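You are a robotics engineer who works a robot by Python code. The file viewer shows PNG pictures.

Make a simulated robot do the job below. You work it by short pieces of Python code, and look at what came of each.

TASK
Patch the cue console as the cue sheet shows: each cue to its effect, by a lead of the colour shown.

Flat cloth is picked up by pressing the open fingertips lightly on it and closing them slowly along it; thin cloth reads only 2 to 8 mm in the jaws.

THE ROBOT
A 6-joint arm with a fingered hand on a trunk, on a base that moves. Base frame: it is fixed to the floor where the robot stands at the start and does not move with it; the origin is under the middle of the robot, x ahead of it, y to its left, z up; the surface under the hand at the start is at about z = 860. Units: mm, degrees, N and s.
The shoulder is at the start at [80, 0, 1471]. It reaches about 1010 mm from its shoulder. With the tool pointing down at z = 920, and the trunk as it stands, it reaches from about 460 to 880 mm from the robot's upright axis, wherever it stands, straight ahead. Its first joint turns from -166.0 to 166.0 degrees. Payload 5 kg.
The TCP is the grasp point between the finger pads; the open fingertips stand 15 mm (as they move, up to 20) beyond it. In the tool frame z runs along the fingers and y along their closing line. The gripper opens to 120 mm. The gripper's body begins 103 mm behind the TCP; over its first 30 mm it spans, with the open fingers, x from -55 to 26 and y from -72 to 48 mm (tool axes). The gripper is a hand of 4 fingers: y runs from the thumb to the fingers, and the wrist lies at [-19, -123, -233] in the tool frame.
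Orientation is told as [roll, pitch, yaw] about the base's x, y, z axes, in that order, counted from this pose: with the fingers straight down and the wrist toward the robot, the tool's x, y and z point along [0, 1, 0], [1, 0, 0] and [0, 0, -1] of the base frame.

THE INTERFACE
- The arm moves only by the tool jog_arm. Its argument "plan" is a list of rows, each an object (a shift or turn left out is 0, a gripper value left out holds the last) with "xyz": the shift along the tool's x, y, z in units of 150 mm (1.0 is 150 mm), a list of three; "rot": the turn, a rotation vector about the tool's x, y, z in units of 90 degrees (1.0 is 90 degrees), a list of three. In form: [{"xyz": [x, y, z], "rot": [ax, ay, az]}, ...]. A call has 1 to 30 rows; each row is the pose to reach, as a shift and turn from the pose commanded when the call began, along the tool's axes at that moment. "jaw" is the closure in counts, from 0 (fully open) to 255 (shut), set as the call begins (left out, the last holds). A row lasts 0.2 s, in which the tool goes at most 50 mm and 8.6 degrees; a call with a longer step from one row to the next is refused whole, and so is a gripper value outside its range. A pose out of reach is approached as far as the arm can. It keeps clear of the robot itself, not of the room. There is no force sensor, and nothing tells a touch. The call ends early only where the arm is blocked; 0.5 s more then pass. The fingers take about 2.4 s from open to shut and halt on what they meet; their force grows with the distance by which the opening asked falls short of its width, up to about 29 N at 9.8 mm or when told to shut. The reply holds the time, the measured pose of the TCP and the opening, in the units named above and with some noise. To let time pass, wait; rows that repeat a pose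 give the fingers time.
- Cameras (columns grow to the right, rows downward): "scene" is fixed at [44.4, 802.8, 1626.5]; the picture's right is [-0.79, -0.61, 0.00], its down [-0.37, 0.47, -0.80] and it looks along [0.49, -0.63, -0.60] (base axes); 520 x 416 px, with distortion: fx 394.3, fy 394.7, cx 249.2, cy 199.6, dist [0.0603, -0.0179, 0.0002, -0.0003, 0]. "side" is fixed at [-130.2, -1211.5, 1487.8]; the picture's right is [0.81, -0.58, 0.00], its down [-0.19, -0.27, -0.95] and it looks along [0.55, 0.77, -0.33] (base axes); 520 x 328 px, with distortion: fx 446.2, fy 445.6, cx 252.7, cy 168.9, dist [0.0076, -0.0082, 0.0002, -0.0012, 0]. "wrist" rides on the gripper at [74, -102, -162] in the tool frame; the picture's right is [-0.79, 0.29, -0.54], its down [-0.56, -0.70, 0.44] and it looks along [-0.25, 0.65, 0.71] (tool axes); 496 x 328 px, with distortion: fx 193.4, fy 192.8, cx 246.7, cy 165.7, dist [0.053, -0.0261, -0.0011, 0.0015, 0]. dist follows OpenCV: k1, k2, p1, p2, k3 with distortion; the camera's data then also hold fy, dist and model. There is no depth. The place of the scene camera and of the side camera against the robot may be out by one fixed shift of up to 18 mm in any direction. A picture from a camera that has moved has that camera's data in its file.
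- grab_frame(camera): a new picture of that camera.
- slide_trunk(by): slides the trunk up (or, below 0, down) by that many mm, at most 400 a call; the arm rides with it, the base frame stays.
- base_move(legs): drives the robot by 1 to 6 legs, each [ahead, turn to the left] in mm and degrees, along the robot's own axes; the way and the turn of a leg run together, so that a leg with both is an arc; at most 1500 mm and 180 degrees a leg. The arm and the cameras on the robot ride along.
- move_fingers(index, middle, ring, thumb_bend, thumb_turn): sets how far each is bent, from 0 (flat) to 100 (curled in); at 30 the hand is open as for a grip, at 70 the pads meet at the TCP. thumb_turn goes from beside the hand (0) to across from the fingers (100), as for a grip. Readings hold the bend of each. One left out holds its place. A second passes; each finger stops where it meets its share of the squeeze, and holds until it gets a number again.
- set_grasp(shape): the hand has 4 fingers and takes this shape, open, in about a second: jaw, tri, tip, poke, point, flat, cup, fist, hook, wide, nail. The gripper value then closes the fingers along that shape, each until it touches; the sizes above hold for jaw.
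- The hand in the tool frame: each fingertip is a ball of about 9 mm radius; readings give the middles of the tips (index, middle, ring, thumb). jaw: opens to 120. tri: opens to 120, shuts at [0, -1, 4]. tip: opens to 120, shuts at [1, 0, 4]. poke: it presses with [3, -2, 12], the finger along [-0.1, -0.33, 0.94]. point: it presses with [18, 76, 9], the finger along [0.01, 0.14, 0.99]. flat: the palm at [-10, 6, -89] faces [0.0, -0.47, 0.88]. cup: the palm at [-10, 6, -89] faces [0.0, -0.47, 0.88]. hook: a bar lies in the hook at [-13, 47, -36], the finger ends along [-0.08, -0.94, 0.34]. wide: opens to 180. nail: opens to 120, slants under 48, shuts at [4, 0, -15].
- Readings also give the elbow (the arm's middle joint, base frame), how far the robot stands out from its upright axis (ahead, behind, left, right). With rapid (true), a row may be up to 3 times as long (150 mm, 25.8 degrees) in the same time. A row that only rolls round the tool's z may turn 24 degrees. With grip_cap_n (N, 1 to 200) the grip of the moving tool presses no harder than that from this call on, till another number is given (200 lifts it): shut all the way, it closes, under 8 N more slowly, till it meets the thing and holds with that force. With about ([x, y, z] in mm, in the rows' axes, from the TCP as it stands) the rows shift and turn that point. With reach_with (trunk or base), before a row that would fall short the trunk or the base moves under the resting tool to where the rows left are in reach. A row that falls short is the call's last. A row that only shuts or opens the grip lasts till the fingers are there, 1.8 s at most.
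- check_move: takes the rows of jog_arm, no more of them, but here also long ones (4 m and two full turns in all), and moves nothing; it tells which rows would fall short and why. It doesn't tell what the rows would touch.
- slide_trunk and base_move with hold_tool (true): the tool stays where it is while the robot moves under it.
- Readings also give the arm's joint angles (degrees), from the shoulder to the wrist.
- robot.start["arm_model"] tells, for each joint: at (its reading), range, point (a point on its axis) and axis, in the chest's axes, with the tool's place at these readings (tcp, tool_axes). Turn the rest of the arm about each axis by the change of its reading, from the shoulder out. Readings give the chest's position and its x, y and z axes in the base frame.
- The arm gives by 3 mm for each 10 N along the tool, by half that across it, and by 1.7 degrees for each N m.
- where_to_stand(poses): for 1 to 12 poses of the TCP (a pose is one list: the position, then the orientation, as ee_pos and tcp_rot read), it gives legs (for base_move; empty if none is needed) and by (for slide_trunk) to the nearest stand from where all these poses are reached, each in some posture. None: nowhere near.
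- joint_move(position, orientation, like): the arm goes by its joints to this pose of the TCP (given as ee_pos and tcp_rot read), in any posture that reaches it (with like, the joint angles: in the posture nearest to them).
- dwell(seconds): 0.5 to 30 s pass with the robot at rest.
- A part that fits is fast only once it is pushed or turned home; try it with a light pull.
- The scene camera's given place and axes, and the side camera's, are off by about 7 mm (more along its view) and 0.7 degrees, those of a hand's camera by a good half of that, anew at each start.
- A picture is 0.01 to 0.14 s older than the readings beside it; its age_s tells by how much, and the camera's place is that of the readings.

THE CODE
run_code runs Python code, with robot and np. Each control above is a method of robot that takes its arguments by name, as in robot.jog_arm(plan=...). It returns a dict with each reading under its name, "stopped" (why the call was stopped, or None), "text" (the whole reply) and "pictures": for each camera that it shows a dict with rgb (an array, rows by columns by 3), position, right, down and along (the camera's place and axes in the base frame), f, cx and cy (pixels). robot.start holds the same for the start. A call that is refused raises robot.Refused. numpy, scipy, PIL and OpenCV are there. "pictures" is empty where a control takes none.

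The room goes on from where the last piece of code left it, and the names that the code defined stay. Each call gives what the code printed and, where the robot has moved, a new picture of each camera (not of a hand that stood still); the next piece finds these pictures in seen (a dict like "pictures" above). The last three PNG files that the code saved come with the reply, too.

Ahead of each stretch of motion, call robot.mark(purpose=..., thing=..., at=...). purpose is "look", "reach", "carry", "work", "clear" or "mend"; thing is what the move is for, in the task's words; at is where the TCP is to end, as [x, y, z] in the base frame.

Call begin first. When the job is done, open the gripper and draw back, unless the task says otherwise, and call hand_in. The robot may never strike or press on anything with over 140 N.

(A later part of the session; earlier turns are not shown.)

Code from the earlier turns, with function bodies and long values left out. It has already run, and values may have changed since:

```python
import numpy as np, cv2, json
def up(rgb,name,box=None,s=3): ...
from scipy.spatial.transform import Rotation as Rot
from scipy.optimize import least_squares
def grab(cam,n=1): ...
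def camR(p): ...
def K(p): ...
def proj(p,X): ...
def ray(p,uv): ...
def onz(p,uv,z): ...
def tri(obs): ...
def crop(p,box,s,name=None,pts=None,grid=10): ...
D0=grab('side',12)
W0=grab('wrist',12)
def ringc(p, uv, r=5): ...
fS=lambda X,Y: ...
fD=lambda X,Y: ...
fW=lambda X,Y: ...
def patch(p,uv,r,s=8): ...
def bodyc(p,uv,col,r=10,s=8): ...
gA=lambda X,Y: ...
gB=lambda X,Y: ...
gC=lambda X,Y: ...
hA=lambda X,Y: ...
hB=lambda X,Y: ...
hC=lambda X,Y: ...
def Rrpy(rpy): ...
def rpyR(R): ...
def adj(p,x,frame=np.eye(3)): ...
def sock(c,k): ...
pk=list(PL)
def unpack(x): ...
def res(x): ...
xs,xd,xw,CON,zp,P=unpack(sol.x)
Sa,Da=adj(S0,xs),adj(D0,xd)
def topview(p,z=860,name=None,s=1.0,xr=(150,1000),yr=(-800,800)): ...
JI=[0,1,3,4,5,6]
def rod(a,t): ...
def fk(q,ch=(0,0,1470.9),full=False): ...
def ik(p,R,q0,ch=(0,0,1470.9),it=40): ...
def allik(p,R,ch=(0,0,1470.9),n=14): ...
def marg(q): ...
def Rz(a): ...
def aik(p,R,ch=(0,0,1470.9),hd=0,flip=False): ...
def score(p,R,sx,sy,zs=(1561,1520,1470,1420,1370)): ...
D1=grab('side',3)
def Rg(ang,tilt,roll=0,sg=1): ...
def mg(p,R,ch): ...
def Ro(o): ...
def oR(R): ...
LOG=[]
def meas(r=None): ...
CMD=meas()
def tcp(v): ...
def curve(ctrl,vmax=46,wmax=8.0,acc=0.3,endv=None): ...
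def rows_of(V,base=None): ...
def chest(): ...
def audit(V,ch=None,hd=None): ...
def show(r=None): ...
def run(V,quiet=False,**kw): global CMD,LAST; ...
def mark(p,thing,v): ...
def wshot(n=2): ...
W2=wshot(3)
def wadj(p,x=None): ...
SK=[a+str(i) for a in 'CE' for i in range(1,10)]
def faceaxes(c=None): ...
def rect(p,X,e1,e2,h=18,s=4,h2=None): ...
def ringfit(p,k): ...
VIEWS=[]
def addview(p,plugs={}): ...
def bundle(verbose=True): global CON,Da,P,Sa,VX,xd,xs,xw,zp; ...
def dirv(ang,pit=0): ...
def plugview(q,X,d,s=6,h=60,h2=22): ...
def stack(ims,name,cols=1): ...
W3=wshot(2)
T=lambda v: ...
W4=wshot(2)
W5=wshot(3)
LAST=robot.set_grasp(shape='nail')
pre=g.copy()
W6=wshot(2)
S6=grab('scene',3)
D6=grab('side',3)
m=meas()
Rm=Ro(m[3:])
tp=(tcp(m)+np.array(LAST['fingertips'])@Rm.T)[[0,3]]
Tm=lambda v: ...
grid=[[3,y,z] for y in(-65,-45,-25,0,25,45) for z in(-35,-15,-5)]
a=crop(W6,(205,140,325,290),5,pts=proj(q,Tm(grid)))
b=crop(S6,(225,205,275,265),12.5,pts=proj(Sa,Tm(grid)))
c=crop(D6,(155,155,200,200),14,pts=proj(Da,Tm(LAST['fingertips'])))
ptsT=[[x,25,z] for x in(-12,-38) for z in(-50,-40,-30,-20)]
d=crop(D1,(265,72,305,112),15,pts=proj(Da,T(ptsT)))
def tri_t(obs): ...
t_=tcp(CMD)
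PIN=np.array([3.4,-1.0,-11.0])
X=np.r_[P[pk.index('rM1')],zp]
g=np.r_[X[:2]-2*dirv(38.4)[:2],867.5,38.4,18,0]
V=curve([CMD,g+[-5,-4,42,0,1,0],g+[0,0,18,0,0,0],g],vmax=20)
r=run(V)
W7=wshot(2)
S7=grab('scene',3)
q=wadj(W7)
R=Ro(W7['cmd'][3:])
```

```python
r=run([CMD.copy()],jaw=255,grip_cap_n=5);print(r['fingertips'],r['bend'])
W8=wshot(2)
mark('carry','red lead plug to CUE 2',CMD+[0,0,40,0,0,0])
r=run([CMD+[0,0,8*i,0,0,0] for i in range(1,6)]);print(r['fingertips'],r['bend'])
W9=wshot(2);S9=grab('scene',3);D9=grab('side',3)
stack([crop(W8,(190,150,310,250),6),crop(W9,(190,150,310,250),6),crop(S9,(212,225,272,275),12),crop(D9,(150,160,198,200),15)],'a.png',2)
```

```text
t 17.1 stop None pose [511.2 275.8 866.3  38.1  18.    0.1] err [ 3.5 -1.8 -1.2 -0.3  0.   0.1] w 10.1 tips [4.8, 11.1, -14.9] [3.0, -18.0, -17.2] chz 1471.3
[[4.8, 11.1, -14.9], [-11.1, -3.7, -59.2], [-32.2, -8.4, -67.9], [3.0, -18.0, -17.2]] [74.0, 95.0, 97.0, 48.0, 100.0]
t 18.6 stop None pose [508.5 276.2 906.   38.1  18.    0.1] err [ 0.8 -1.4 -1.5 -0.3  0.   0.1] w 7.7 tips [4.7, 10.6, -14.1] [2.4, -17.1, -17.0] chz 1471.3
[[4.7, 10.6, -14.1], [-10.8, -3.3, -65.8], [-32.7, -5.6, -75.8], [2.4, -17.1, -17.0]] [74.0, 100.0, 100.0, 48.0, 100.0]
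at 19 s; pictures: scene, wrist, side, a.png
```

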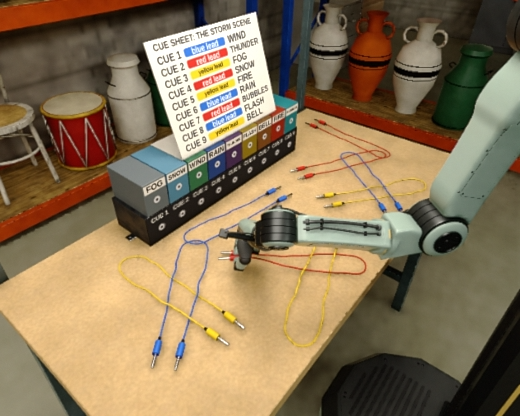

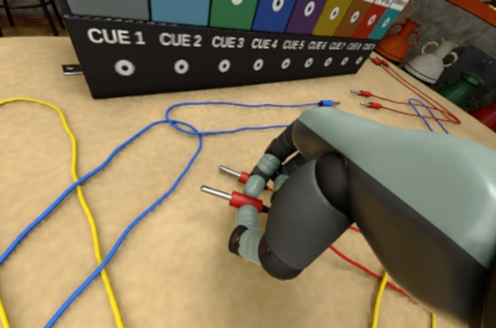

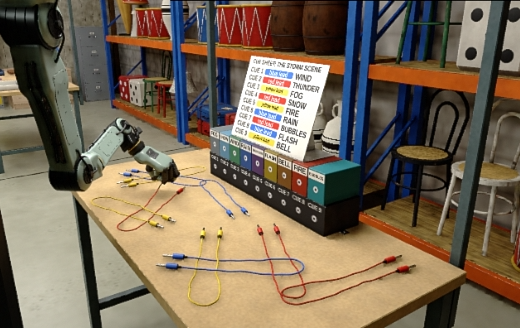

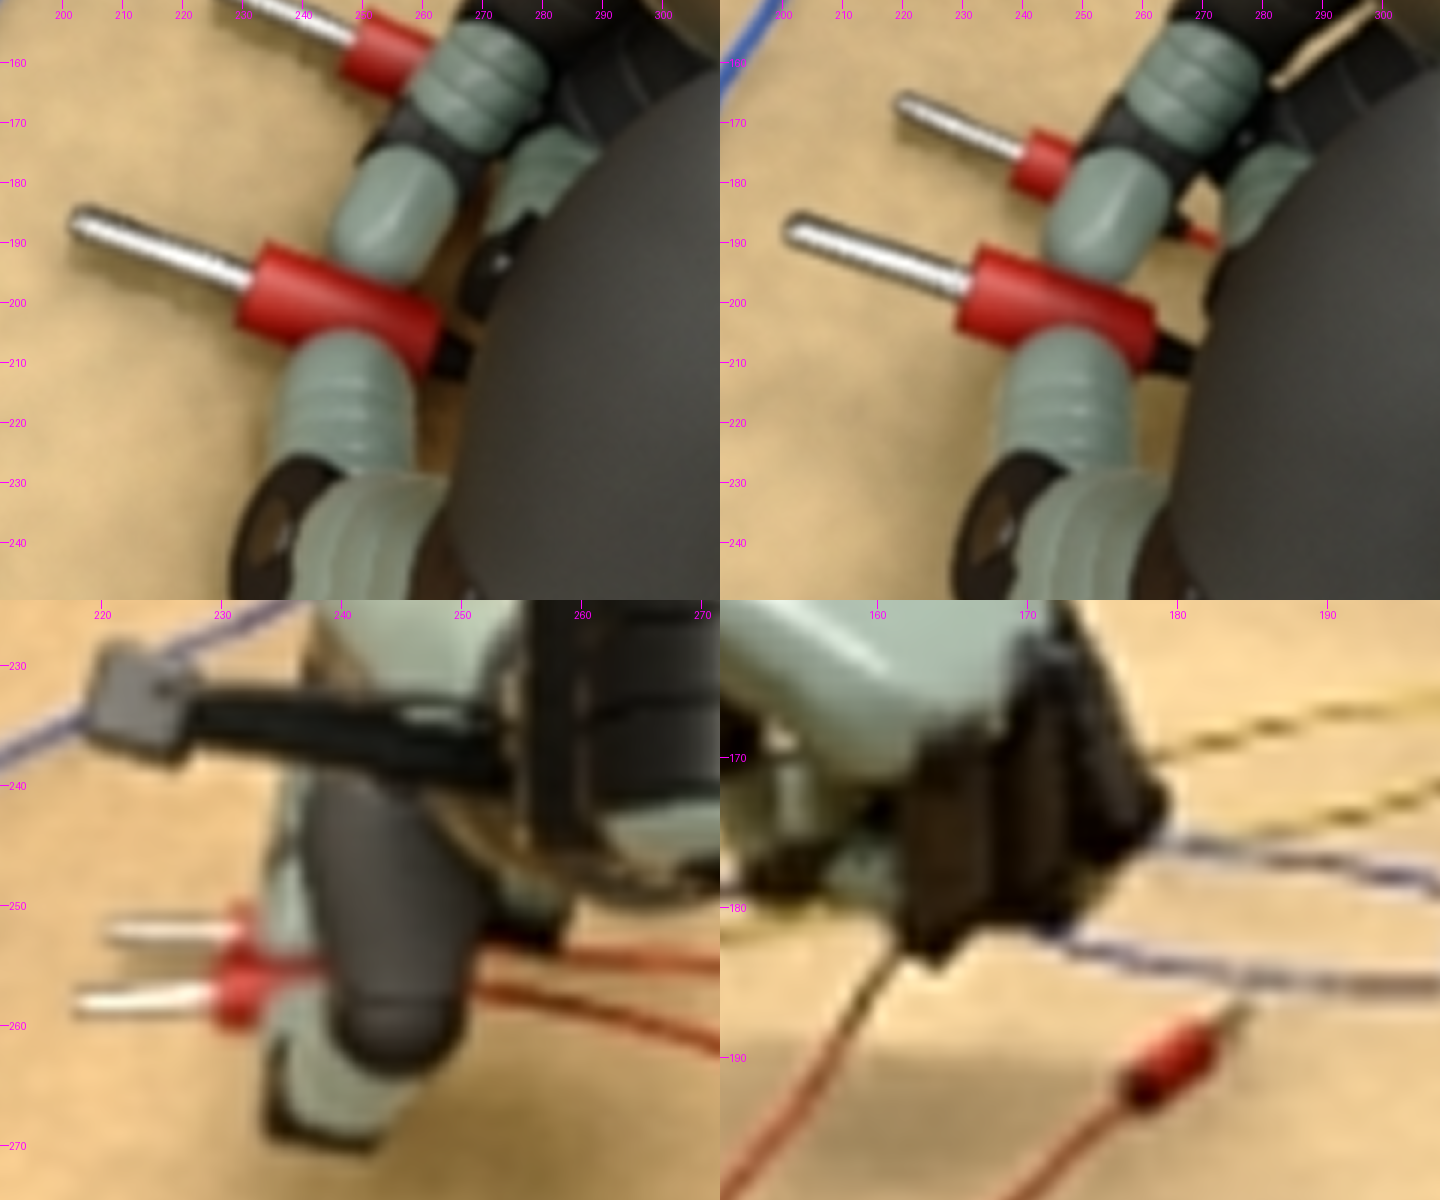

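```python
from scipy.ndimage import gaussian_filter1d
def colsc(a,col):
    R,G,B=a[...,0],a[...,1],a[...,2]
    return {'r':(R-G)/(R+G+B+150),'b':(B-R)/(R+G+B+150),'y':(G-B)/(R+G+B+150)}[col]
def cross(x,y,lev,i0,step):
    i=i0
    while 0<=i+step<len(y):
        if (y[i]-lev)*(y[i+step]-lev)<=0 and y[i]!=y[i+step]: return x[i]+(x[i+step]-x[i])*(lev-y[i])/(y[i+step]-y[i])
        i+=step
    return np.nan
def feats(q,X,d,col):
    # rectified measurement of the pin's centre line and tip, and of the body's two ends
    s=10;e2=np.cross(X-q['position'],d);e2/=np.linalg.norm(e2)
    a,_=rect(q,X,d,e2,56,s,14);U=np.arange(-560,561)/10;Vv=np.arange(-140,141)/10
    ch=(a[...,0]-a[...,2]);iu=lambda u:int(round((u+56)*10));iv=lambda v:int(np.clip(round((v+14)*10),0,280))
    pts=[];v0=0
    for u in (21,25,29,33,37):
        pr=ch[:,iu(u-2):iu(u+2)].mean(1);sm=gaussian_filter1d(pr,15);i0=iv(-6)+np.argmin(sm[iv(-6):iv(6)])
        lo=np.mean(pr[i0-15:i0+15]);l=np.median(pr[max(0,i0-70):max(1,i0-52)]);h=np.median(pr[min(279,i0+52):i0+70])
        e0=cross(Vv,pr,(l+lo)/2,i0,-1);e1=cross(Vv,pr,(h+lo)/2,i0,1)
        if 5<e1-e0<8 and min(l,h)-lo>25: pts.append((u,(e0+e1)/2,e1-e0))
    pts=np.array(pts).reshape(-1,3);F={'pin':pts}
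    if len(pts)>=2:
        k=np.polyfit(pts[:,0],pts[:,1],1);vt=np.polyval(k,43);pr=ch[iv(vt-1):iv(vt+1)].mean(0)
        F['tip']=cross(U,pr,(pr[iu(36):iu(40)].mean()+np.median(pr[iu(51):iu(55)]))/2,iu(38),1);v0=np.polyval(k,15)
    cs=colsc(a,col);bp=[]
    for u in (11,13):
        pr=cs[:,iu(u-1):iu(u+1)].mean(1);i0=iv(v0)
        e=[cross(Vv,pr,(np.mean(pr[iv(v0+sg*4)-8:iv(v0+sg*4)+8])+np.mean(pr[iv(v0+sg*10)-8:iv(v0+sg*10)+8]))/2,iv(v0+sg*4),sg) for sg in(-1,1)]
        if 12.5<e[1]-e[0]<15.8: bp.append((u,np.mean(e),e[1]-e[0]))
    F['body']=np.array(bp).reshape(-1,3)
    pr=(cs[iv(v0-5.8):iv(v0-4.3)].mean(0)+cs[iv(v0+4.3):iv(v0+5.8)].mean(0))/2
    F['front']=cross(U,pr,(pr[iu(9):iu(11)].mean()+pr[iu(20):iu(22)].mean())/2,iu(10),1)
    pr=cs[iv(v0-2):iv(v0+2)].mean(0);F['rear']=cross(U,pr,(pr[iu(-11):iu(-9)].mean()+pr[iu(-21):iu(-19)].mean())/2,iu(-10),-1)
    F['e2']=e2;return F
def fitplug(q,X,d,col,prior,its=3,verbose=True):
    # prior(X,d) -> residual list
    for it in range(its):
        F=feats(q,X,d,col);X0,d0,e2=X.copy(),d.copy(),F['e2'];n=np.cross(d0,e2);C=q['position']
        def toplane(Y):
            t=((X0-C)@n)/((Y-C)@n);Z=C+(Y-C)*t-X0;return Z@d0,Z@e2
        def res(x):
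            Xn=X0+x[:3];dn=d0+x[3]*e2+x[4]*n;dn=dn/np.linalg.norm(dn);r=[]
            a=toplane(Xn);b=toplane(Xn+41.8*dn);line=lambda u:a[1]+(b[1]-a[1])*(u-a[0])/(b[0]-a[0])
            r+=[(line(u)-v)/0.15 for u,v,w in F['pin']]+[(line(u)-v)/0.15 for u,v,w in F['body']]
            if np.isfinite(F.get('tip',np.nan)): r.append((b[0]+3.2-F['tip'])/0.5)
            if abs(F['front']-15)<6: r.append((toplane(Xn+15*dn)[0]-F['front'])/0.6)
            return np.r_[r,prior(Xn,dn),x[:3]/30,x[3:]/0.5]
        s_=least_squares(res,np.zeros(5),loss='soft_l1');x=s_.x
        X=X0+x[:3];d=d0+x[3]*e2+x[4]*n;d/=np.linalg.norm(d)
    if verbose: print(' fit cost %.1f pin'%s_.cost,F['pin'][:,1].round(2),'w %.2f'%(F['pin'][:,2].mean() if len(F['pin']) else 0),'body',F['body'][:,1:].ravel().round(2),'tip %.1f front %.1f rear %.1f'%(F.get('tip',np.nan),F['front'],F['rear']))
    return X,d
flat=lambda X,d:[(X[2]-zp)/0.1,d[2]/0.002]
def camtool(p,x=None):
    # the wrist camera in the tool frame (fixed), with this picture
    q=dict(p);q['position']=CT_pos;q['right'],q['down'],q['along']=CT_R;return adj(q,xw if x is None else x)
ALLW=[W0,W2,W3,W4,W5,W6,W7,W8,W9]
CT_R=np.mean([camR(p)@Ro(p['pose'][3:]) for p in ALLW],0)
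PINold=np.array([.5,0,4.])
cp=[Ro(p['pose'][3:]).T@(p['position']-p['pose'][:3])+(PINold if i<6 else PIN) for i,p in enumerate(ALLW)];CT_pos=np.mean(cp,0);print(CT_pos,np.std(cp,0))
def to_tool(q,X,d):
    # base -> tool through the camera q (base frame), exact for what that camera sees
    qt=camtool(q);M=camR(qt).T@camR(q);return qt['position']+M@(X-q['position']),M@d
def to_base(q,Xt,dt):
    qt=camtool(q);M=camR(q).T@camR(qt);return q['position']+M@(Xt-qt['position']),M@dt
def angs(dt): return np.degrees([np.arctan2(dt[2],dt[0]),np.arcsin(dt[1])]).round(2)
for W in (W7,W8):
    q=wadj(W);Xf,df=fitplug(q,X,dirv(38.4),'r',flat);Xt,dt=to_tool(q,Xf,df);print(Xf,np.degrees(np.arctan2(df[1],df[0])),Xt,angs(dt))
Xt0,dt0=Xt,dt
def held(Xt0,dt0): return lambda X,d:[(X[1]-Xt0[1])/0.7,(X[2]-Xt0[2])/0.7,(d[1]-dt0[1])/0.02,(d[2]-dt0[2])/0.04]
Xt,dt=fitplug(camtool(W9),Xt0,dt0,'r',held(Xt0,dt0));print(Xt,angs(dt))
Xb,db=to_base(wadj(W9),Xt,dt)
stack([plugview(wadj(W9),Xb,db),plugview(Sa|{'rgb':S9['rgb']},Xb,db)],'a.png')
```

```text
[  73.54 -102.66 -161.57] [1.56 0.9  0.75]
 fit cost 0.0 pin [] w 0.00 body [ 0.02 14.44  0.02 14.33] tip nan front 15.0 rear -17.0
[510.38 278.48 865.86] 39.4916583650278 [ 4.89 -2.58 -9.51] [18.07 -1.41]
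 fit cost 0.0 pin [] w 0.00 body [-0.02 14.36 -0.02 14.28] tip nan front 15.0 rear -17.2
[509.16 279.9  865.86] 41.106144804430585 [  4.59  -4.07 -10.16] [18.07 -3.01]
 fit cost 0.6 pin [ 0.01  0.07  0.03 -0.02 -0.07] w 5.06 body [-0.02 14.02 -0.01 13.97] tip 45.0 front 15.0 rear -17.2
[  4.58  -4.31 -10.03] [19.58 -3.6 ]
at 19 s; pictures: a.png
```

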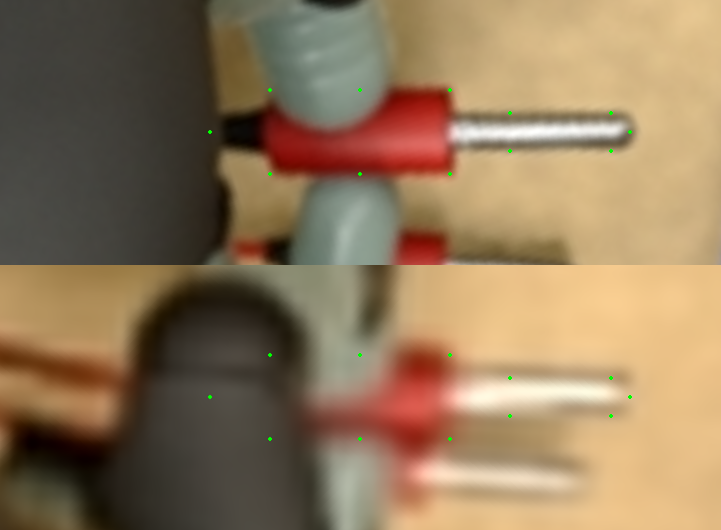

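```python
def feats(q,X,d,col):
    s=10;e2=np.cross(X-q['position'],d);e2/=np.linalg.norm(e2)
    a,_=rect(q,X,d,e2,56,s,14);U=np.arange(-560,561)/10;Vv=np.arange(-140,141)/10
    ch=(a[...,0]-a[...,2])/(a[...,0]+a[...,2]+400)*700;iu=lambda u:int(round((u+56)*10));iv=lambda v:int(np.clip(round((v+14)*10),0,280))
    pts=[];v0=0
    for u in (21,25,29,33,37):
        pr=ch[:,iu(u-2):iu(u+2)].mean(1);sm=gaussian_filter1d(pr,15);i0=iv(-6)+np.argmin(sm[iv(-6):iv(6)])
        lo=np.mean(pr[i0-15:i0+15]);l=np.median(pr[max(0,i0-65):max(1,i0-48)]);h=np.median(pr[min(279,i0+48):i0+65])
        e0=cross(Vv,pr,(l+lo)/2,i0,-1);e1=cross(Vv,pr,(h+lo)/2,i0,1)
        if 4<e1-e0<7.5 and min(l,h)-lo>25: pts.append((u,(e0+e1)/2,e1-e0))
    pts=np.array(pts).reshape(-1,3);F={'pin':pts}
    if len(pts)>=2:
        k=np.polyfit(pts[:,0],pts[:,1],1);vt=np.polyval(k,43);pr=ch[iv(vt-1):iv(vt+1)].mean(0)
        F['tip']=cross(U,pr,(pr[iu(34):iu(38)].mean()+np.median(pr[iu(52):iu(55)]))/2,iu(36),1);v0=np.clip(np.polyval(k,15),-3,3)
    cs=colsc(a,col);bp=[]
    for u in (11,13):
        pr=cs[:,iu(u-1):iu(u+1)].mean(1);i0=iv(v0)
        e=[cross(Vv,pr,(np.mean(pr[iv(v0+sg*4)-8:iv(v0+sg*4)+8])+np.mean(pr[iv(v0+sg*10)-8:iv(v0+sg*10)+8]))/2,iv(v0+sg*4),sg) for sg in(-1,1)]
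        if 12.5<e[1]-e[0]<15.8: bp.append((u,np.mean(e),e[1]-e[0]))
    F['body']=np.array(bp).reshape(-1,3)
    pr=(cs[iv(v0-5.8):iv(v0-4.3)].mean(0)+cs[iv(v0+4.3):iv(v0+5.8)].mean(0))/2
    F['front']=cross(U,pr,(pr[iu(9):iu(11)].mean()+pr[iu(20):iu(22)].mean())/2,iu(10),1)
    pr=cs[iv(v0-2):iv(v0+2)].mean(0);F['rear']=cross(U,pr,(pr[iu(-11):iu(-9)].mean()+pr[iu(-21):iu(-19)].mean())/2,iu(-10),-1)
    F['e2']=e2;return F
for W in (W7,W8):
    q=wadj(W);Xf,df=fitplug(q,X,dirv(38.4),'r',flat);Xt,dt=to_tool(q,Xf,df);print(Xf,np.degrees(np.arctan2(df[1],df[0])),Xt,angs(dt))
Xt0,dt0=Xt,dt
Xt,dt=fitplug(camtool(W9),Xt0,dt0,'r',held(Xt0,dt0));print(Xt,angs(dt))
def aim(k,Xt,dt,gap,roll=0,sg=1,lean=0):
    # pose that holds the plug on the socket's axis with its pin tip 'gap' mm before the face (gap -30 = home)
    nrm,ey,ez=faceaxes();want=dirv(CON[4],-lean)
    o0=np.array([CON[4]+(0 if sg>0 else 180),sg*20.,0]);R0_=Ro(o0)
    R=Rot.align_vectors([want],[R0_@dt])[0].as_matrix()@R0_
    R=Rot.from_rotvec(want*np.radians(roll)).as_matrix()@R
    t=sock(CON,k)-nrm*gap-want*45-R@Xt
    return np.r_[t+R@PIN,oR(R)]
CAMB=np.array([74,-102,-162.])-14*np.array([-.25,.65,.71])
for roll in(0,15,30):
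    v=aim('C2',Xt,dt,-30,roll);print(roll,v,'camera body',tcp(v)+Ro(v[3:])@CAMB,audit([v]))
```

```text
fit cost 1.7 pin [ 0.11  0.14  0.06 -0.06 -0.09] w 4.47 body [-0.06 14.44 -0.07 14.31] tip 44.6 front 15.6 rear -16.4
[509.85 278.19 865.85] 38.74783860539729 [ 4.32 -2.68 -9.69] [18.07 -0.66]
 fit cost 2.1 pin [ 0.19  0.17  0.07 -0.06 -0.12] w 4.53 body [-0.08 14.31 -0.1  14.25] tip 44.8 front 15.3 rear -16.9
[508.92 279.73 865.85] 40.84448653220605 [  4.31  -4.09 -10.25] [18.07 -2.75]
 fit cost 0.8 pin [ 0.01  0.06  0.03 -0.   -0.08] w 4.41 body [-0.03 14.02 -0.01 13.99] tip 44.9 front 15.1 rear -16.9
[  4.43  -4.3  -10.1 ] [20.04 -3.32]
0 [729.55 237.73 903.09  -4.35  20.04   0.  ] camera body [ 752.31  346.41 1079.68] OUT OF REACH at rows [0]
15 [729.55 237.71 902.24  -4.47  19.16  14.98] camera body [ 751.42  296.98 1101.05] rows 1 margin 31 elbowbend 41 maxstep 0 elbow z 1202 gap 13 qend [-29.  43.  41. -28. -84. 135.]
30 [729.55 237.92 901.41  -4.86  18.13  29.95] camera body [ 750.46  243.71 1108.88] rows 1 margin 32 elbowbend 55 maxstep 0 elbow z 1167 gap 13 qend [-24.  36.  55. -14. -83. 130.]
at 19 s; pictures: none, as the robot has not moved
```

```python
pi=aim('C2',Xt,dt,28,15)
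mark('carry','red lead plug to CUE 2',pi)
V=curve([CMD,CMD+[40,-15,20,-12,0,4],pi+[-45,0,12,5,0,-2],pi],vmax=35);print(audit(V))
r=run(V,grip_cap_n=9);print(r['fingertips'],r['bend'])
def localcam(W,verbose=True):
    # this picture's camera, with its small pose noise taken out by the sockets in view
    q=wadj(W);o={k:f[0] for k in SK for f in [ringfit(q,k)] if f}
    R=Ro(W['pose'][3:])
    if not o: print(' no sockets seen');return q,o
    Xs=np.array([sock(CON,k) for k in o]);uv=np.array(list(o.values()))
    s_=least_squares(lambda x:np.r_[((proj(wadj(W,xw+x),Xs)-uv)/0.15).ravel(),x/np.array([1,1,1,.08,.08,.08])],np.zeros(6),loss='soft_l1')
    if verbose: print(' sockets',list(o),'shift',s_.x,'cost %.1f'%s_.cost)
    return wadj(W,xw+s_.x),o
def look(k,col,n=3,ext=True):
    global Wl,ql,Xt,dt,Xb,db,Sl,Dl
    Wl=wshot(n);ql,o=localcam(Wl);Wl['o']=o
    Xt,dt=fitplug(camtool(Wl),Xt,dt,col,held(Xt0,dt0));Xb,db=to_base(ql,Xt,dt)
    nrm,ey,ez=faceaxes();e=Xb+45*db-sock(CON,k)
    print(' in hand',Xt,angs(dt),'tip rel socket (n,y,z)',np.array([e@nrm,e@ey,e@ez]),'yaw,pitch',np.degrees([np.arcsin(db@ey),np.arcsin(db@ez)]))
    ims=[plugview(ql,Xb,db,s=5,h=70)]
    if ext:
        Sl=Sa|{'rgb':grab('scene',3)['rgb']};Dl=Da|{'rgb':grab('side',5)['rgb']}
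        ims+=[plugview(Sl,Xb,db,s=5,h=70),plugview(Dl,Xb,db,s=5,h=70)]
    return ims
ims=look('C2','r')
c=proj(Da,Xb+30*db)[0];ims.append(crop(Dl,(c[0]-22,c[1]-7,c[0]+22,c[1]+7),16,pts=proj(Da,[Xb+15*db,Xb+45*db,sock(CON,'C2')])))
stack(ims,'a.png',2)
```

```text
rows 8 margin 16 elbowbend 61 maxstep 7 elbow z 1074 gap 71 qend [-32.  32.  61. -28. -94. 133.]
t 20.7 stop None pose [673.2 239.1 903.1  -4.6  19.1  15. ] err [ 1.6  0.4  0.8 -0.1 -0.1  0. ] w 6.6 tips [4.7, 10.6, -14.1] [2.4, -17.1, -17.0] chz 1471.3
[[4.7, 10.6, -14.1], [-11.0, -2.3, -69.4], [-33.4, -4.9, -76.8], [2.4, -17.1, -17.0]] [74.0, 100.0, 100.0, 48.0, 100.0]
 sockets ['C1', 'C2', 'C3', 'E2'] shift [-0.06 -1.36  0.05 -0.11 -0.03  0.06] cost 3.0
 fit cost 1.4 pin [-0.06  0.01 -0.01] w 4.66 body [ 0.   14.34  0.03 14.39] tip 44.9 front 15.3 rear -16.9
 in hand [ 4.12 -4.63 -9.92] [21.14 -3.48] tip rel socket (n,y,z) [-26.97   0.56  -2.33] yaw,pitch [ 0.34 -1.13]
at 21 s; pictures: scene, wrist, side, a.png
```

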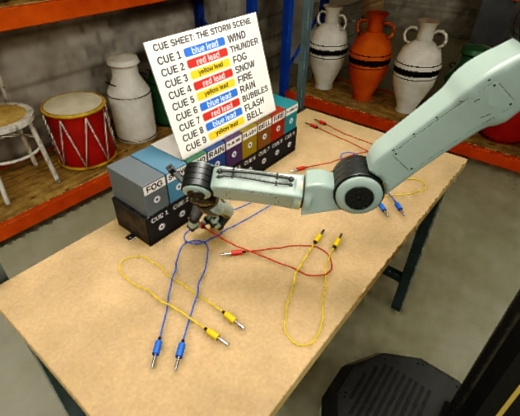

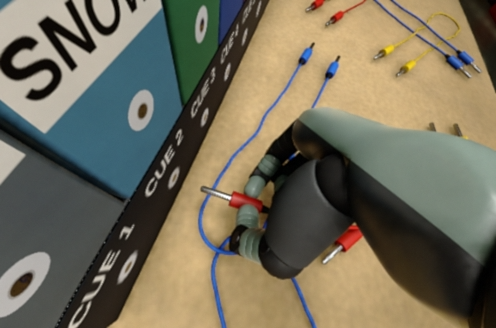

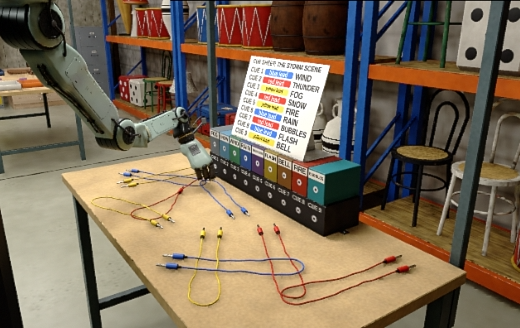

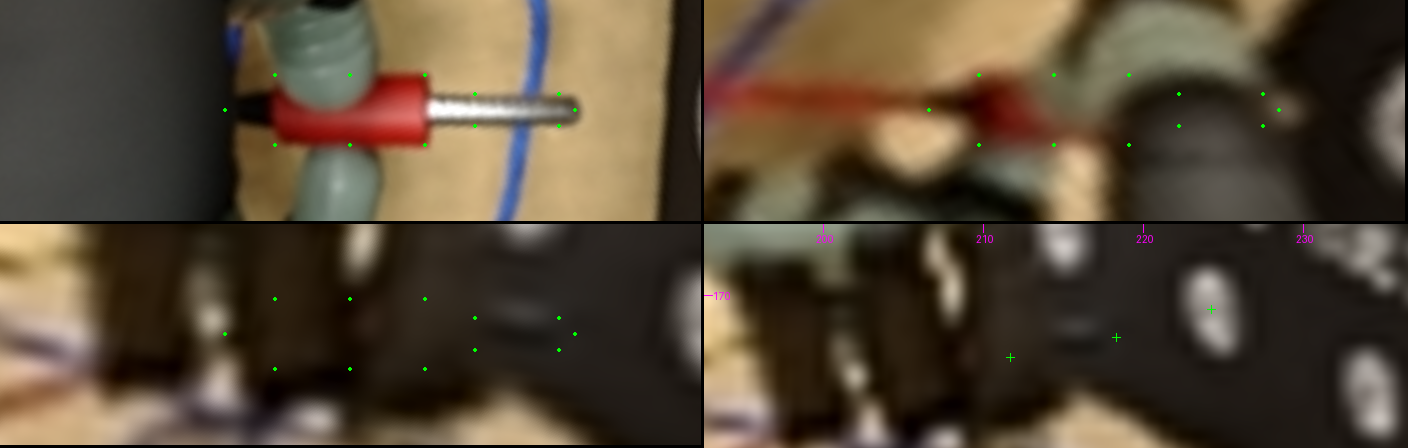

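```python
Dl=Da|{'rgb':grab('side',12)['rgb']}
def enh(p,g=3.0): return p|{'rgb':np.clip((p['rgb']-10)*g,0,255)}
dif=Dl|{'rgb':np.clip(128+(Dl['rgb']-D0['rgb'])*5,0,255)}
stack([plugview(enh(Dl,4),Xb,db,s=6,h=80),plugview(dif,Xb,db,s=6,h=80),plugview(enh(Sl,2),Xb,db,s=6,h=80)],'a.png')
for C in (Da,Sa,ql):
    e2=np.cross(Xb-C['position'],db);print(e2/np.linalg.norm(e2))
```

```text
[-0.02 -0.36 -0.93]
[ 0.   -0.78  0.62]
[-0.01 -0.96  0.26]
at 21 s; pictures: a.png
```

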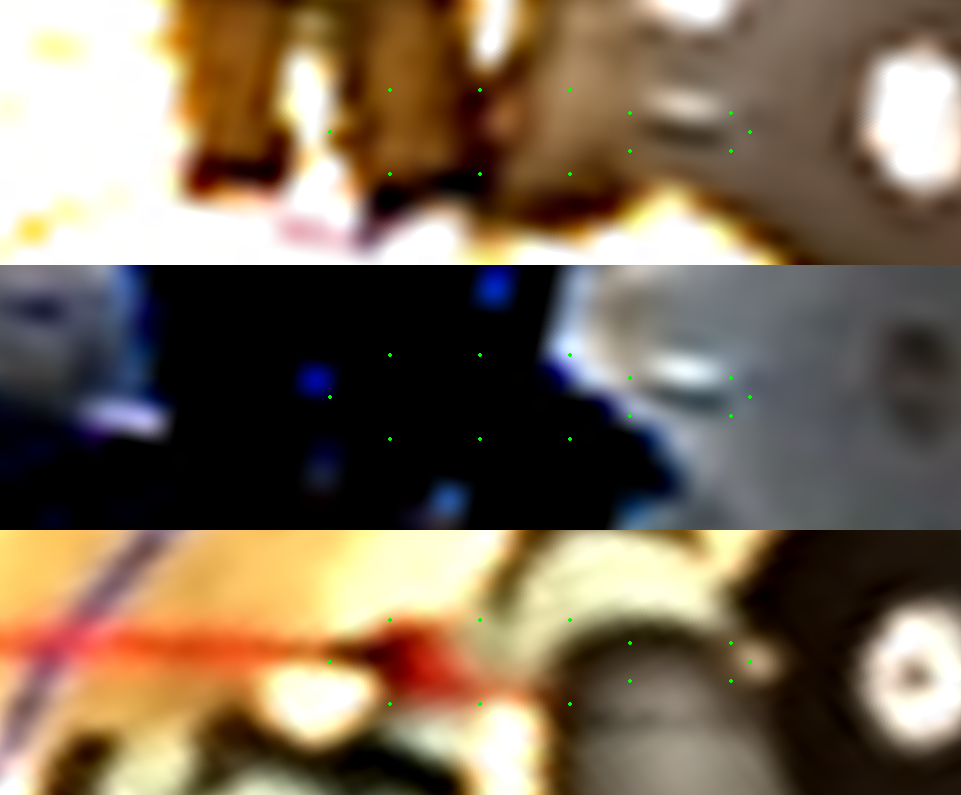

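```python
nrm,ey,ez=faceaxes()
def sh(v,n=0,y=0,z=0): return np.array(v)+np.r_[n*nrm+y*ey+z*ez,0,0,0]
al=sh(CMD,0,-0.85,1.2)
mark('work','red lead plug into CUE 2',sh(al,57))
r=run([sh(al,d) for d in (8,17,24,29,33,37)]);print(r['fingertips'])
ims=look('C2','r',ext=False);ims.append(crop(Wl,(170,160,290,230),6));stack(ims,'a.png',2)
```

```text
t 22.4 stop None pose [709.  237.5 903.1  -4.5  19.1  15. ] err [ 0.4  0.3 -0.4 -0.  -0.1  0. ] w 6.5 tips [4.7, 10.6, -14.1] [2.4, -16.6, -17.0] chz 1471.3
[[4.7, 10.6, -14.1], [-11.0, -2.3, -69.4], [-33.4, -4.9, -76.8], [2.4, -16.6, -17.0]]
 sockets ['E2', 'E3'] shift [ 0.77 -0.4   0.95  0.01  0.02  0.06] cost 1.3
 fit cost 1.9 pin [-0.    0.03  0.   -0.04] w 4.90 body [-0.04 14.5   0.03 14.41] tip 44.7 front 15.7 rear -16.4
 in hand [ 3.35 -4.63 -9.85] [21.26 -3.28] tip rel socket (n,y,z) [ 8.72 -0.08 -1.19] yaw,pitch [ 0.28 -1.14]
at 23 s; pictures: scene, wrist, side, a.png
```

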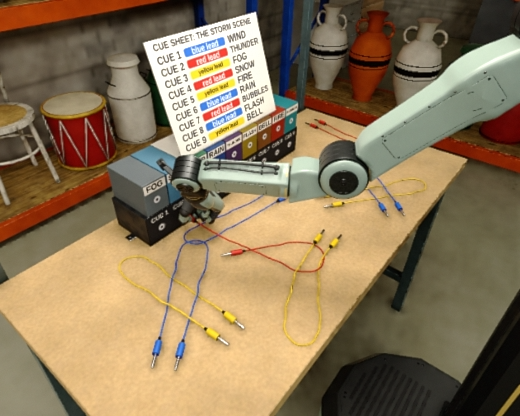

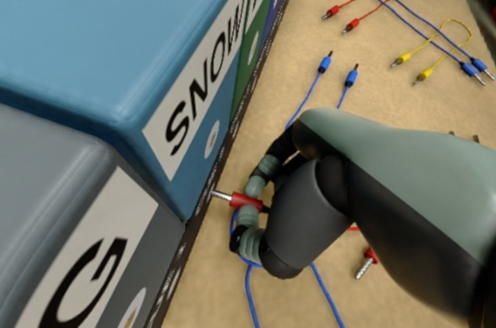

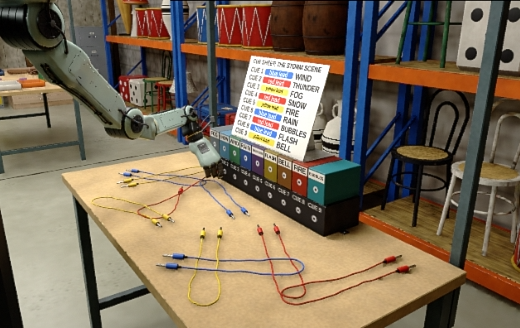

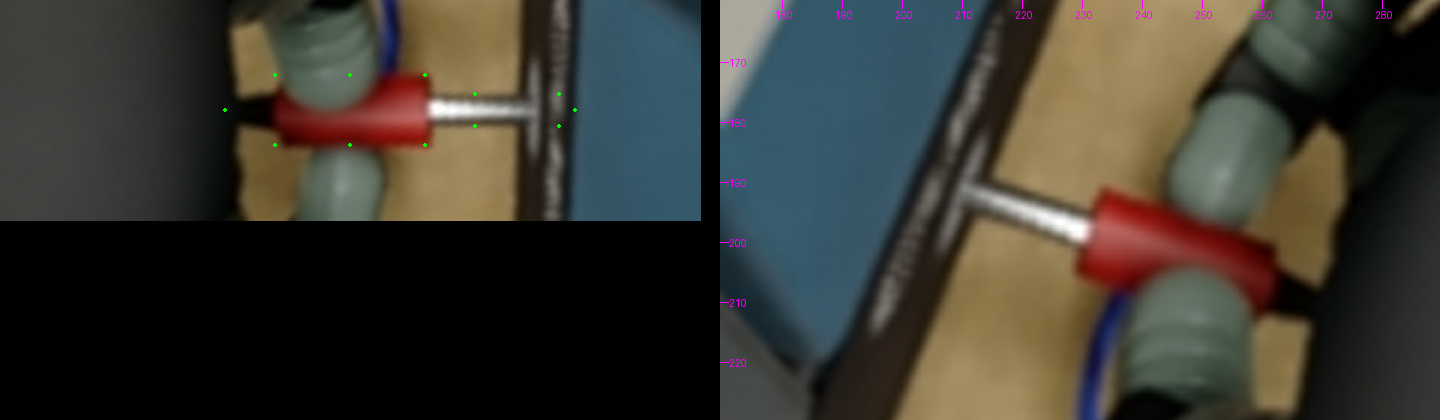

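```python
b=CMD.copy()
r=run([sh(b,d) for d in (6,12,17,21,23.5)],grip_cap_n=14);print(r['fingertips'])
def quick(col,k,n=3):
    Wl=wshot(n);Sl=Sa|{'rgb':grab('scene',3)['rgb']};Dl=Da|{'rgb':grab('side',3)['rgb']}
    F=feats(camtool(Wl),Xt,dt,col);print(' body front %.1f rear %.1f'%(F['front'],F['rear']),F['body'].ravel().round(1))
    R=Ro(CMD[3:]);print(' cam err',(Wl['position']-tcp(CMD)-R@CT_pos).round(1))
    c=proj(Sa,sock(CON,k)-15*nrm)[0];e=proj(Da,sock(CON,k)-15*nrm)[0]
    return [crop(Wl,(200,165,290,235),5.5),crop(Sl,(c[0]-22,c[1]-17,c[0]+23,c[1]+18),11),crop(Dl,(e[0]-22,e[1]-17,e[0]+23,e[1]+18),11)]
stack(quick('r','C2'),'a.png',3)
```

```text
t 23.8 stop None pose [728.5 237.9 904.5  -4.5  19.2  15. ] err [-3.5  1.1  1.  -0.   0.   0. ] w 7.2 tips [4.6, 9.9, -14.1] [1.6, -16.3, -17.5] chz 1471.0
[[4.6, 9.9, -14.1], [-11.0, -2.3, -69.4], [-33.1, -5.0, -78.4], [1.6, -16.3, -17.5]]
 body front 14.1 rear -12.3 []
 cam err [-4.7  0.2  1.7]
at 24 s; pictures: scene, wrist, side, a.png
```

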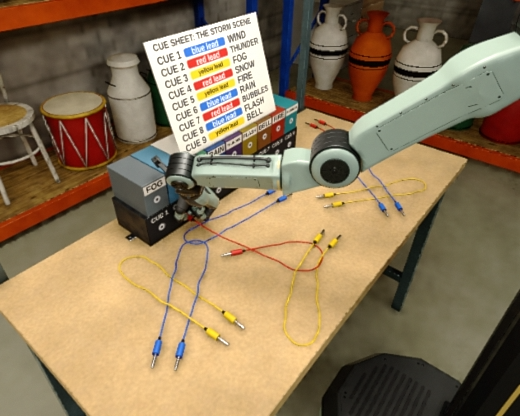

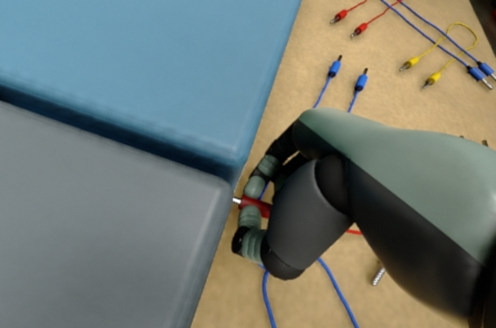

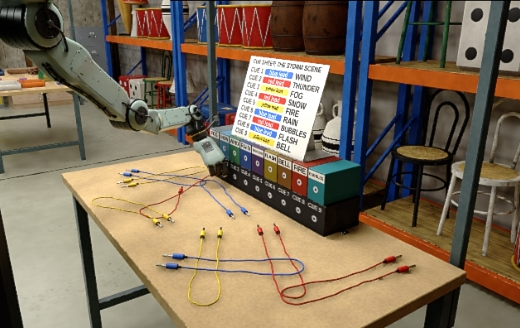

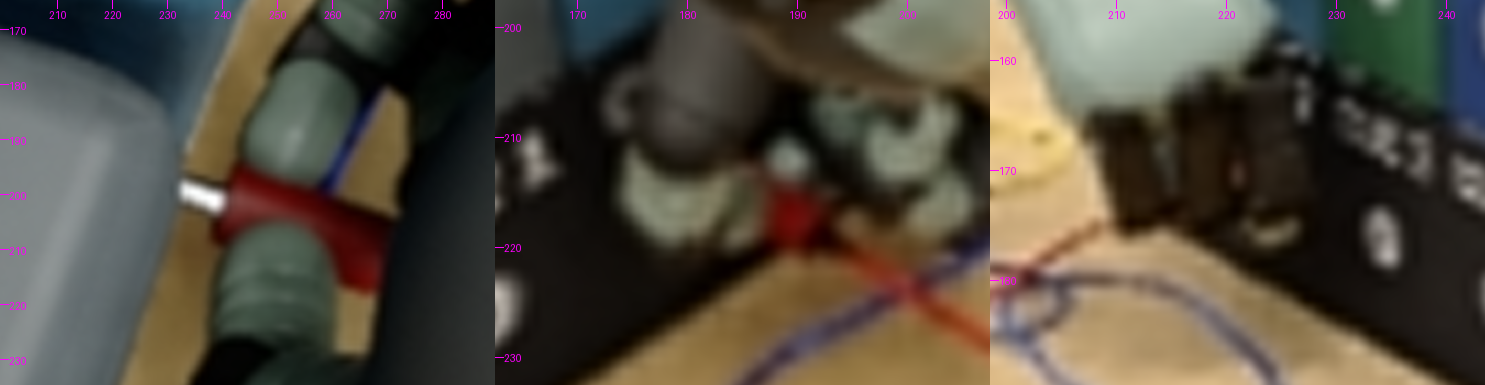

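```python
Wn=wshot(6);qt=camtool(Wn)
Sn=Sa|{'rgb':grab('scene',6)['rgb']}
K2=sock(CON,'C2')
stack([plugview(enh(qt,2),Xt,dt,s=8,h=45),plugview(enh(camtool(Wl),2),Xt,dt,s=8,h=45),plugview(enh(Sn,1.7),K2-27.5*nrm,nrm,s=8,h=45)],'a.png',2)
print(LAST['joint angles'],aik(tcp(CMD),Ro(CMD[3:]),*chest()))
pf,Rf=fk(np.array(LAST['joint angles'])[JI],LAST['chest position']);print(pf,LAST['ee_pos'],tcp(CMD),oR(Rf))
for c_,l in LOG[-4:-1]:
    pf,Rf=fk(np.array(l['joint angles'])[JI],l['chest position']);print(pf,l['ee_pos'],tcp(c_),oR(Rf))
```

```text
[-28.9, 42.9, 0.0, 41.9, -27.9, -85.1, 134.4] [-28.55  44.29  39.27 -28.01 -83.8  134.8 ]
[726.13 239.44 891.52] [729.1, 239.9, 893.1] [732.58 238.79 892.07] [-4.44 19.05 14.96]
[508.64 275.16 895.4 ] [509.2, 275.5, 894.5] [508.46 276.88 895.99] [38.17 18.04  0.11]
[672.89 240.62 891.88] [673.7, 241.1, 891.7] [672.11 240.73 890.87] [-4.57 19.14 15.19]
[707.6  238.13 891.4 ] [709.5, 239.5, 891.7] [709.09 239.21 892.07] [-4.61 19.05 15.08]
at 24 s; pictures: a.png
```

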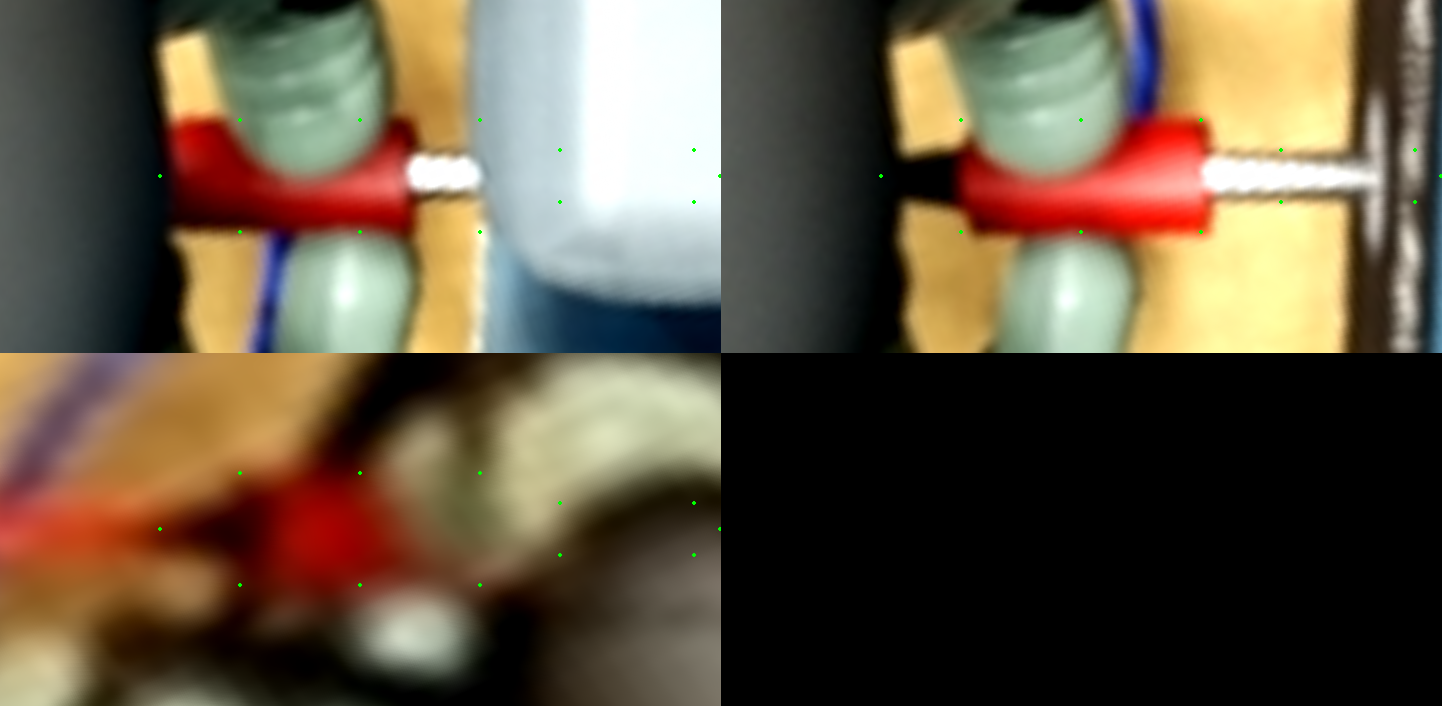

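```python
b=CMD.copy()
mark('work','light pull on the red plug in CUE 2',sh(b,-12))
r=run([sh(b,d) for d in (-3,-5,-7,-9.5,-12)],grip_cap_n=4);print(r['fingertips'])
ims=quick('r','C2');Wn2=wshot(3);ims.append(plugview(enh(camtool(Wn2),1.5),Xt,dt,s=5.5,h=45));stack(ims,'a.png',2)
```

```text
t 25.3 stop None pose [723.1 236.3 906.   -4.4  19.3  15.1] err [ 3.1 -0.7  2.5  0.1  0.1  0.1] w 5.6 tips [5.1, 9.8, -14.5] [4.9, -18.9, -15.7] chz 1470.1
[[5.1, 9.8, -14.5], [-10.9, -3.5, -66.9], [-33.1, -6.3, -75.6], [4.9, -18.9, -15.7]]
 body front 11.3 rear -19.6 [11.  -1.6 13.7]
 cam err [ 2.1 -2.5  2.4]
at 25 s; pictures: scene, wrist, side, a.png
```

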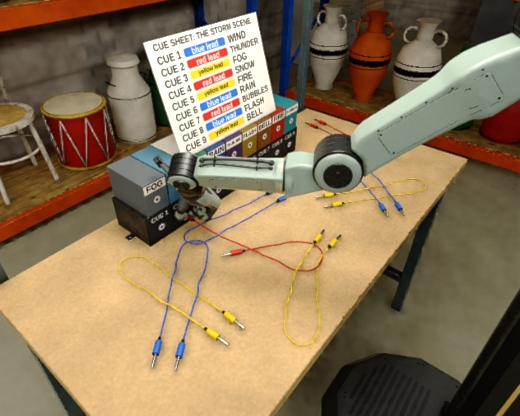

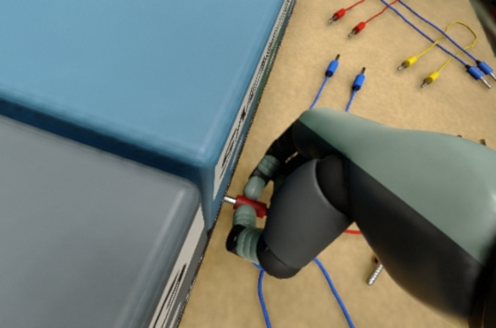

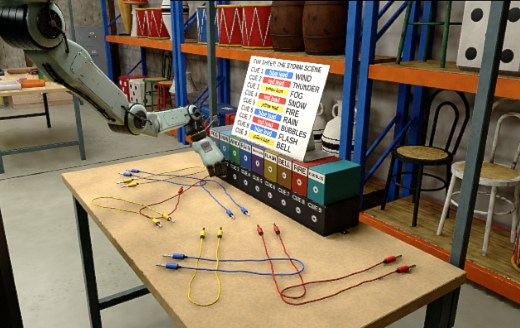

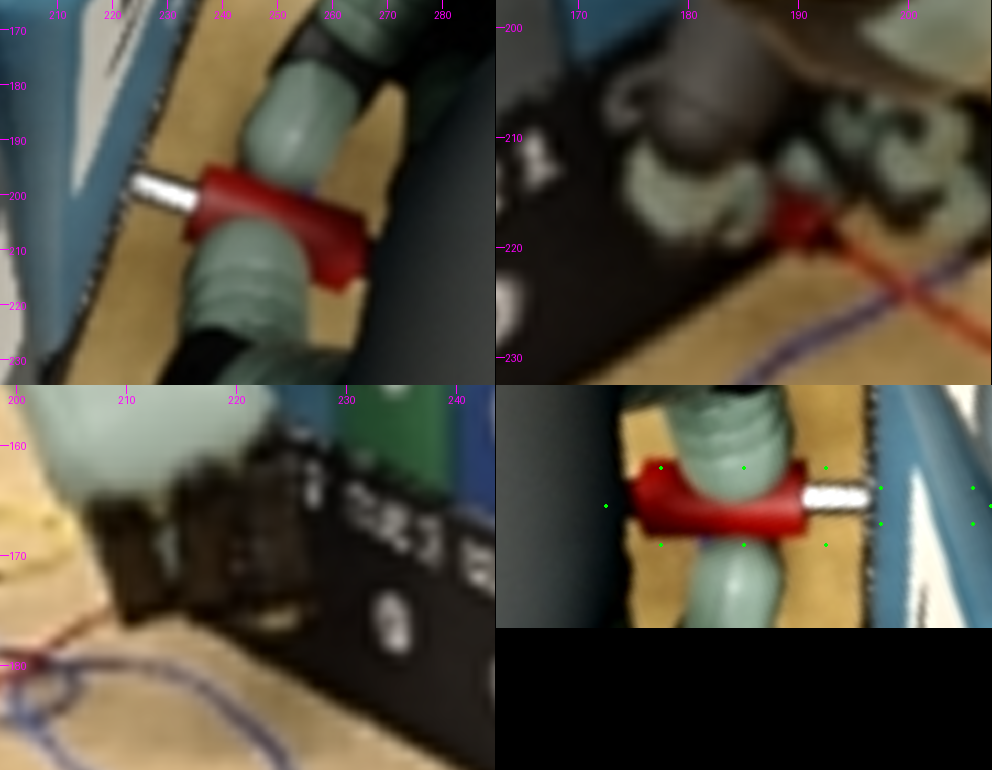

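```python
b=CMD.copy()
mark('work','red lead plug in CUE 2',sh(b,-6))
r=run([b,b,b,sh(b,-3),sh(b,-6)],jaw=205);print(r['fingertips'])
ims=quick('r','C2');Wn3=wshot(4);qn,o=localcam(Wn3)
ims.append(plugview(enh(qn,1.5),K2-27.5*nrm,nrm,s=5.5,h=45));stack(ims,'a.png',2)
F=feats(qn,K2-27.5*nrm,nrm,'r');print(F)
```

```text
t 27.6 stop None pose [714.7 234.9 903.9  -4.6  19.1  15.1] err [ 0.6 -2.2  0.4 -0.1 -0.1  0.1] w 24.8 tips [4.1, 20.9, -15.6] [3.2, -23.2, -15.8] chz 1470.1
[[4.1, 20.9, -15.6], [-11.5, -3.4, -54.0], [-32.8, -9.0, -66.0], [3.2, -23.2, -15.8]]
 body front 19.7 rear -11.3 [11.  -1.7 14.2 13.  -1.8 14.2]
 cam err [ 0.6 -0.7  1.5]
 sockets ['E2'] shift [-0.53  0.07 -0.12 -0.   -0.    0.  ] cost 0.1
{'pin': array([[21.  , -0.58,  5.08],
       [25.  , -0.51,  5.21]]), 'tip': np.float64(53.5574045227794), 'body': array([[11.  , -0.53, 14.48],
       [13.  , -0.54, 14.63]]), 'front': np.float64(16.120775878637804), 'rear': np.float64(-16.096702233139677), 'e2': array([-0.02, -0.97,  0.26])}
at 28 s; pictures: scene, wrist, side, a.png
```

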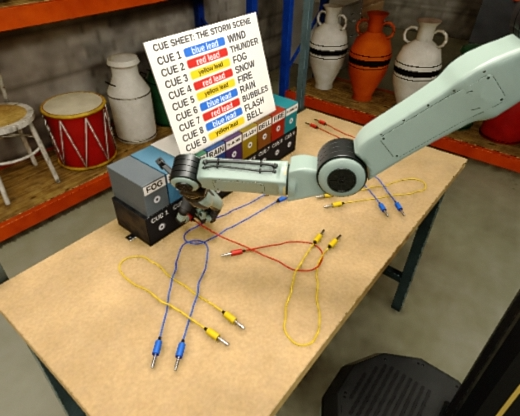

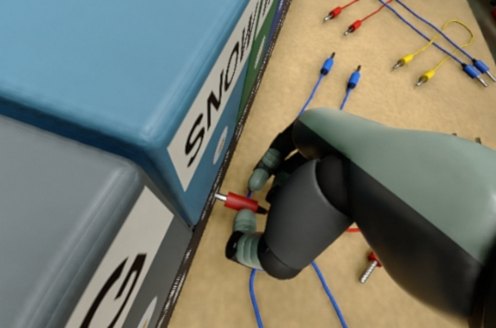

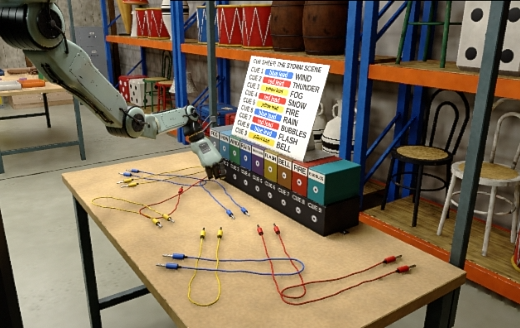

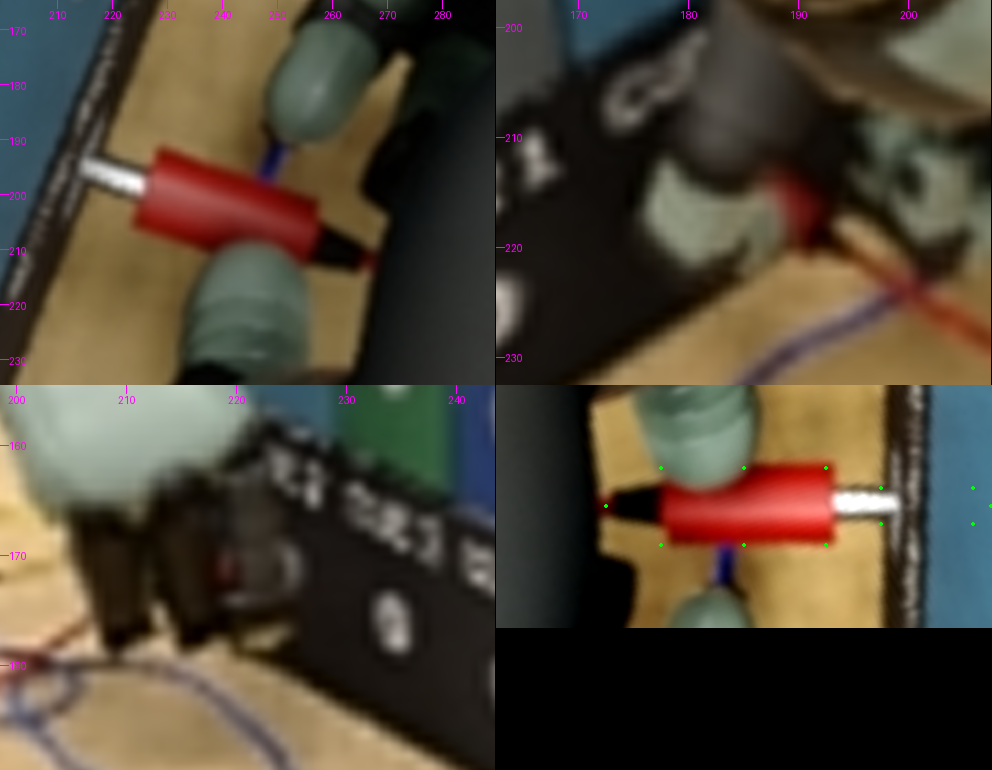

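```python
b=sh(CMD,0,1.2,-1.0)
mark('work','red lead plug in CUE 2',sh(b,8))
r=run([b,b,b,b,b,sh(b,3),sh(b,6),sh(b,8),sh(b,8)],jaw=255,grip_cap_n=28);print(r['fingertips'])
ims=quick('r','C2');Wn4=wshot(4)
ims.append(plugview(enh(wadj(Wn4),1.5),K2-27.5*nrm,nrm,s=5.5,h=45));stack(ims,'a.png',2)
```

```text
t 29.7 stop None pose [716.6 236.5 900.8  -4.7  19.1  15. ] err [-5.4 -1.7 -1.7 -0.2 -0.1  0. ] w 6.2 tips [5.0, 9.2, -15.1] [2.0, -17.3, -17.3] chz 1470.8
[[5.0, 9.2, -15.1], [-11.4, -3.9, -68.6], [-32.8, -6.2, -75.1], [2.0, -17.3, -17.3]]
 body front 18.1 rear -14.4 [11.  -0.2 14.6 13.  -0.2 14.7]
 cam err [-5.7 -0.1 -0.6]
at 30 s; pictures: scene, wrist, side, a.png
```

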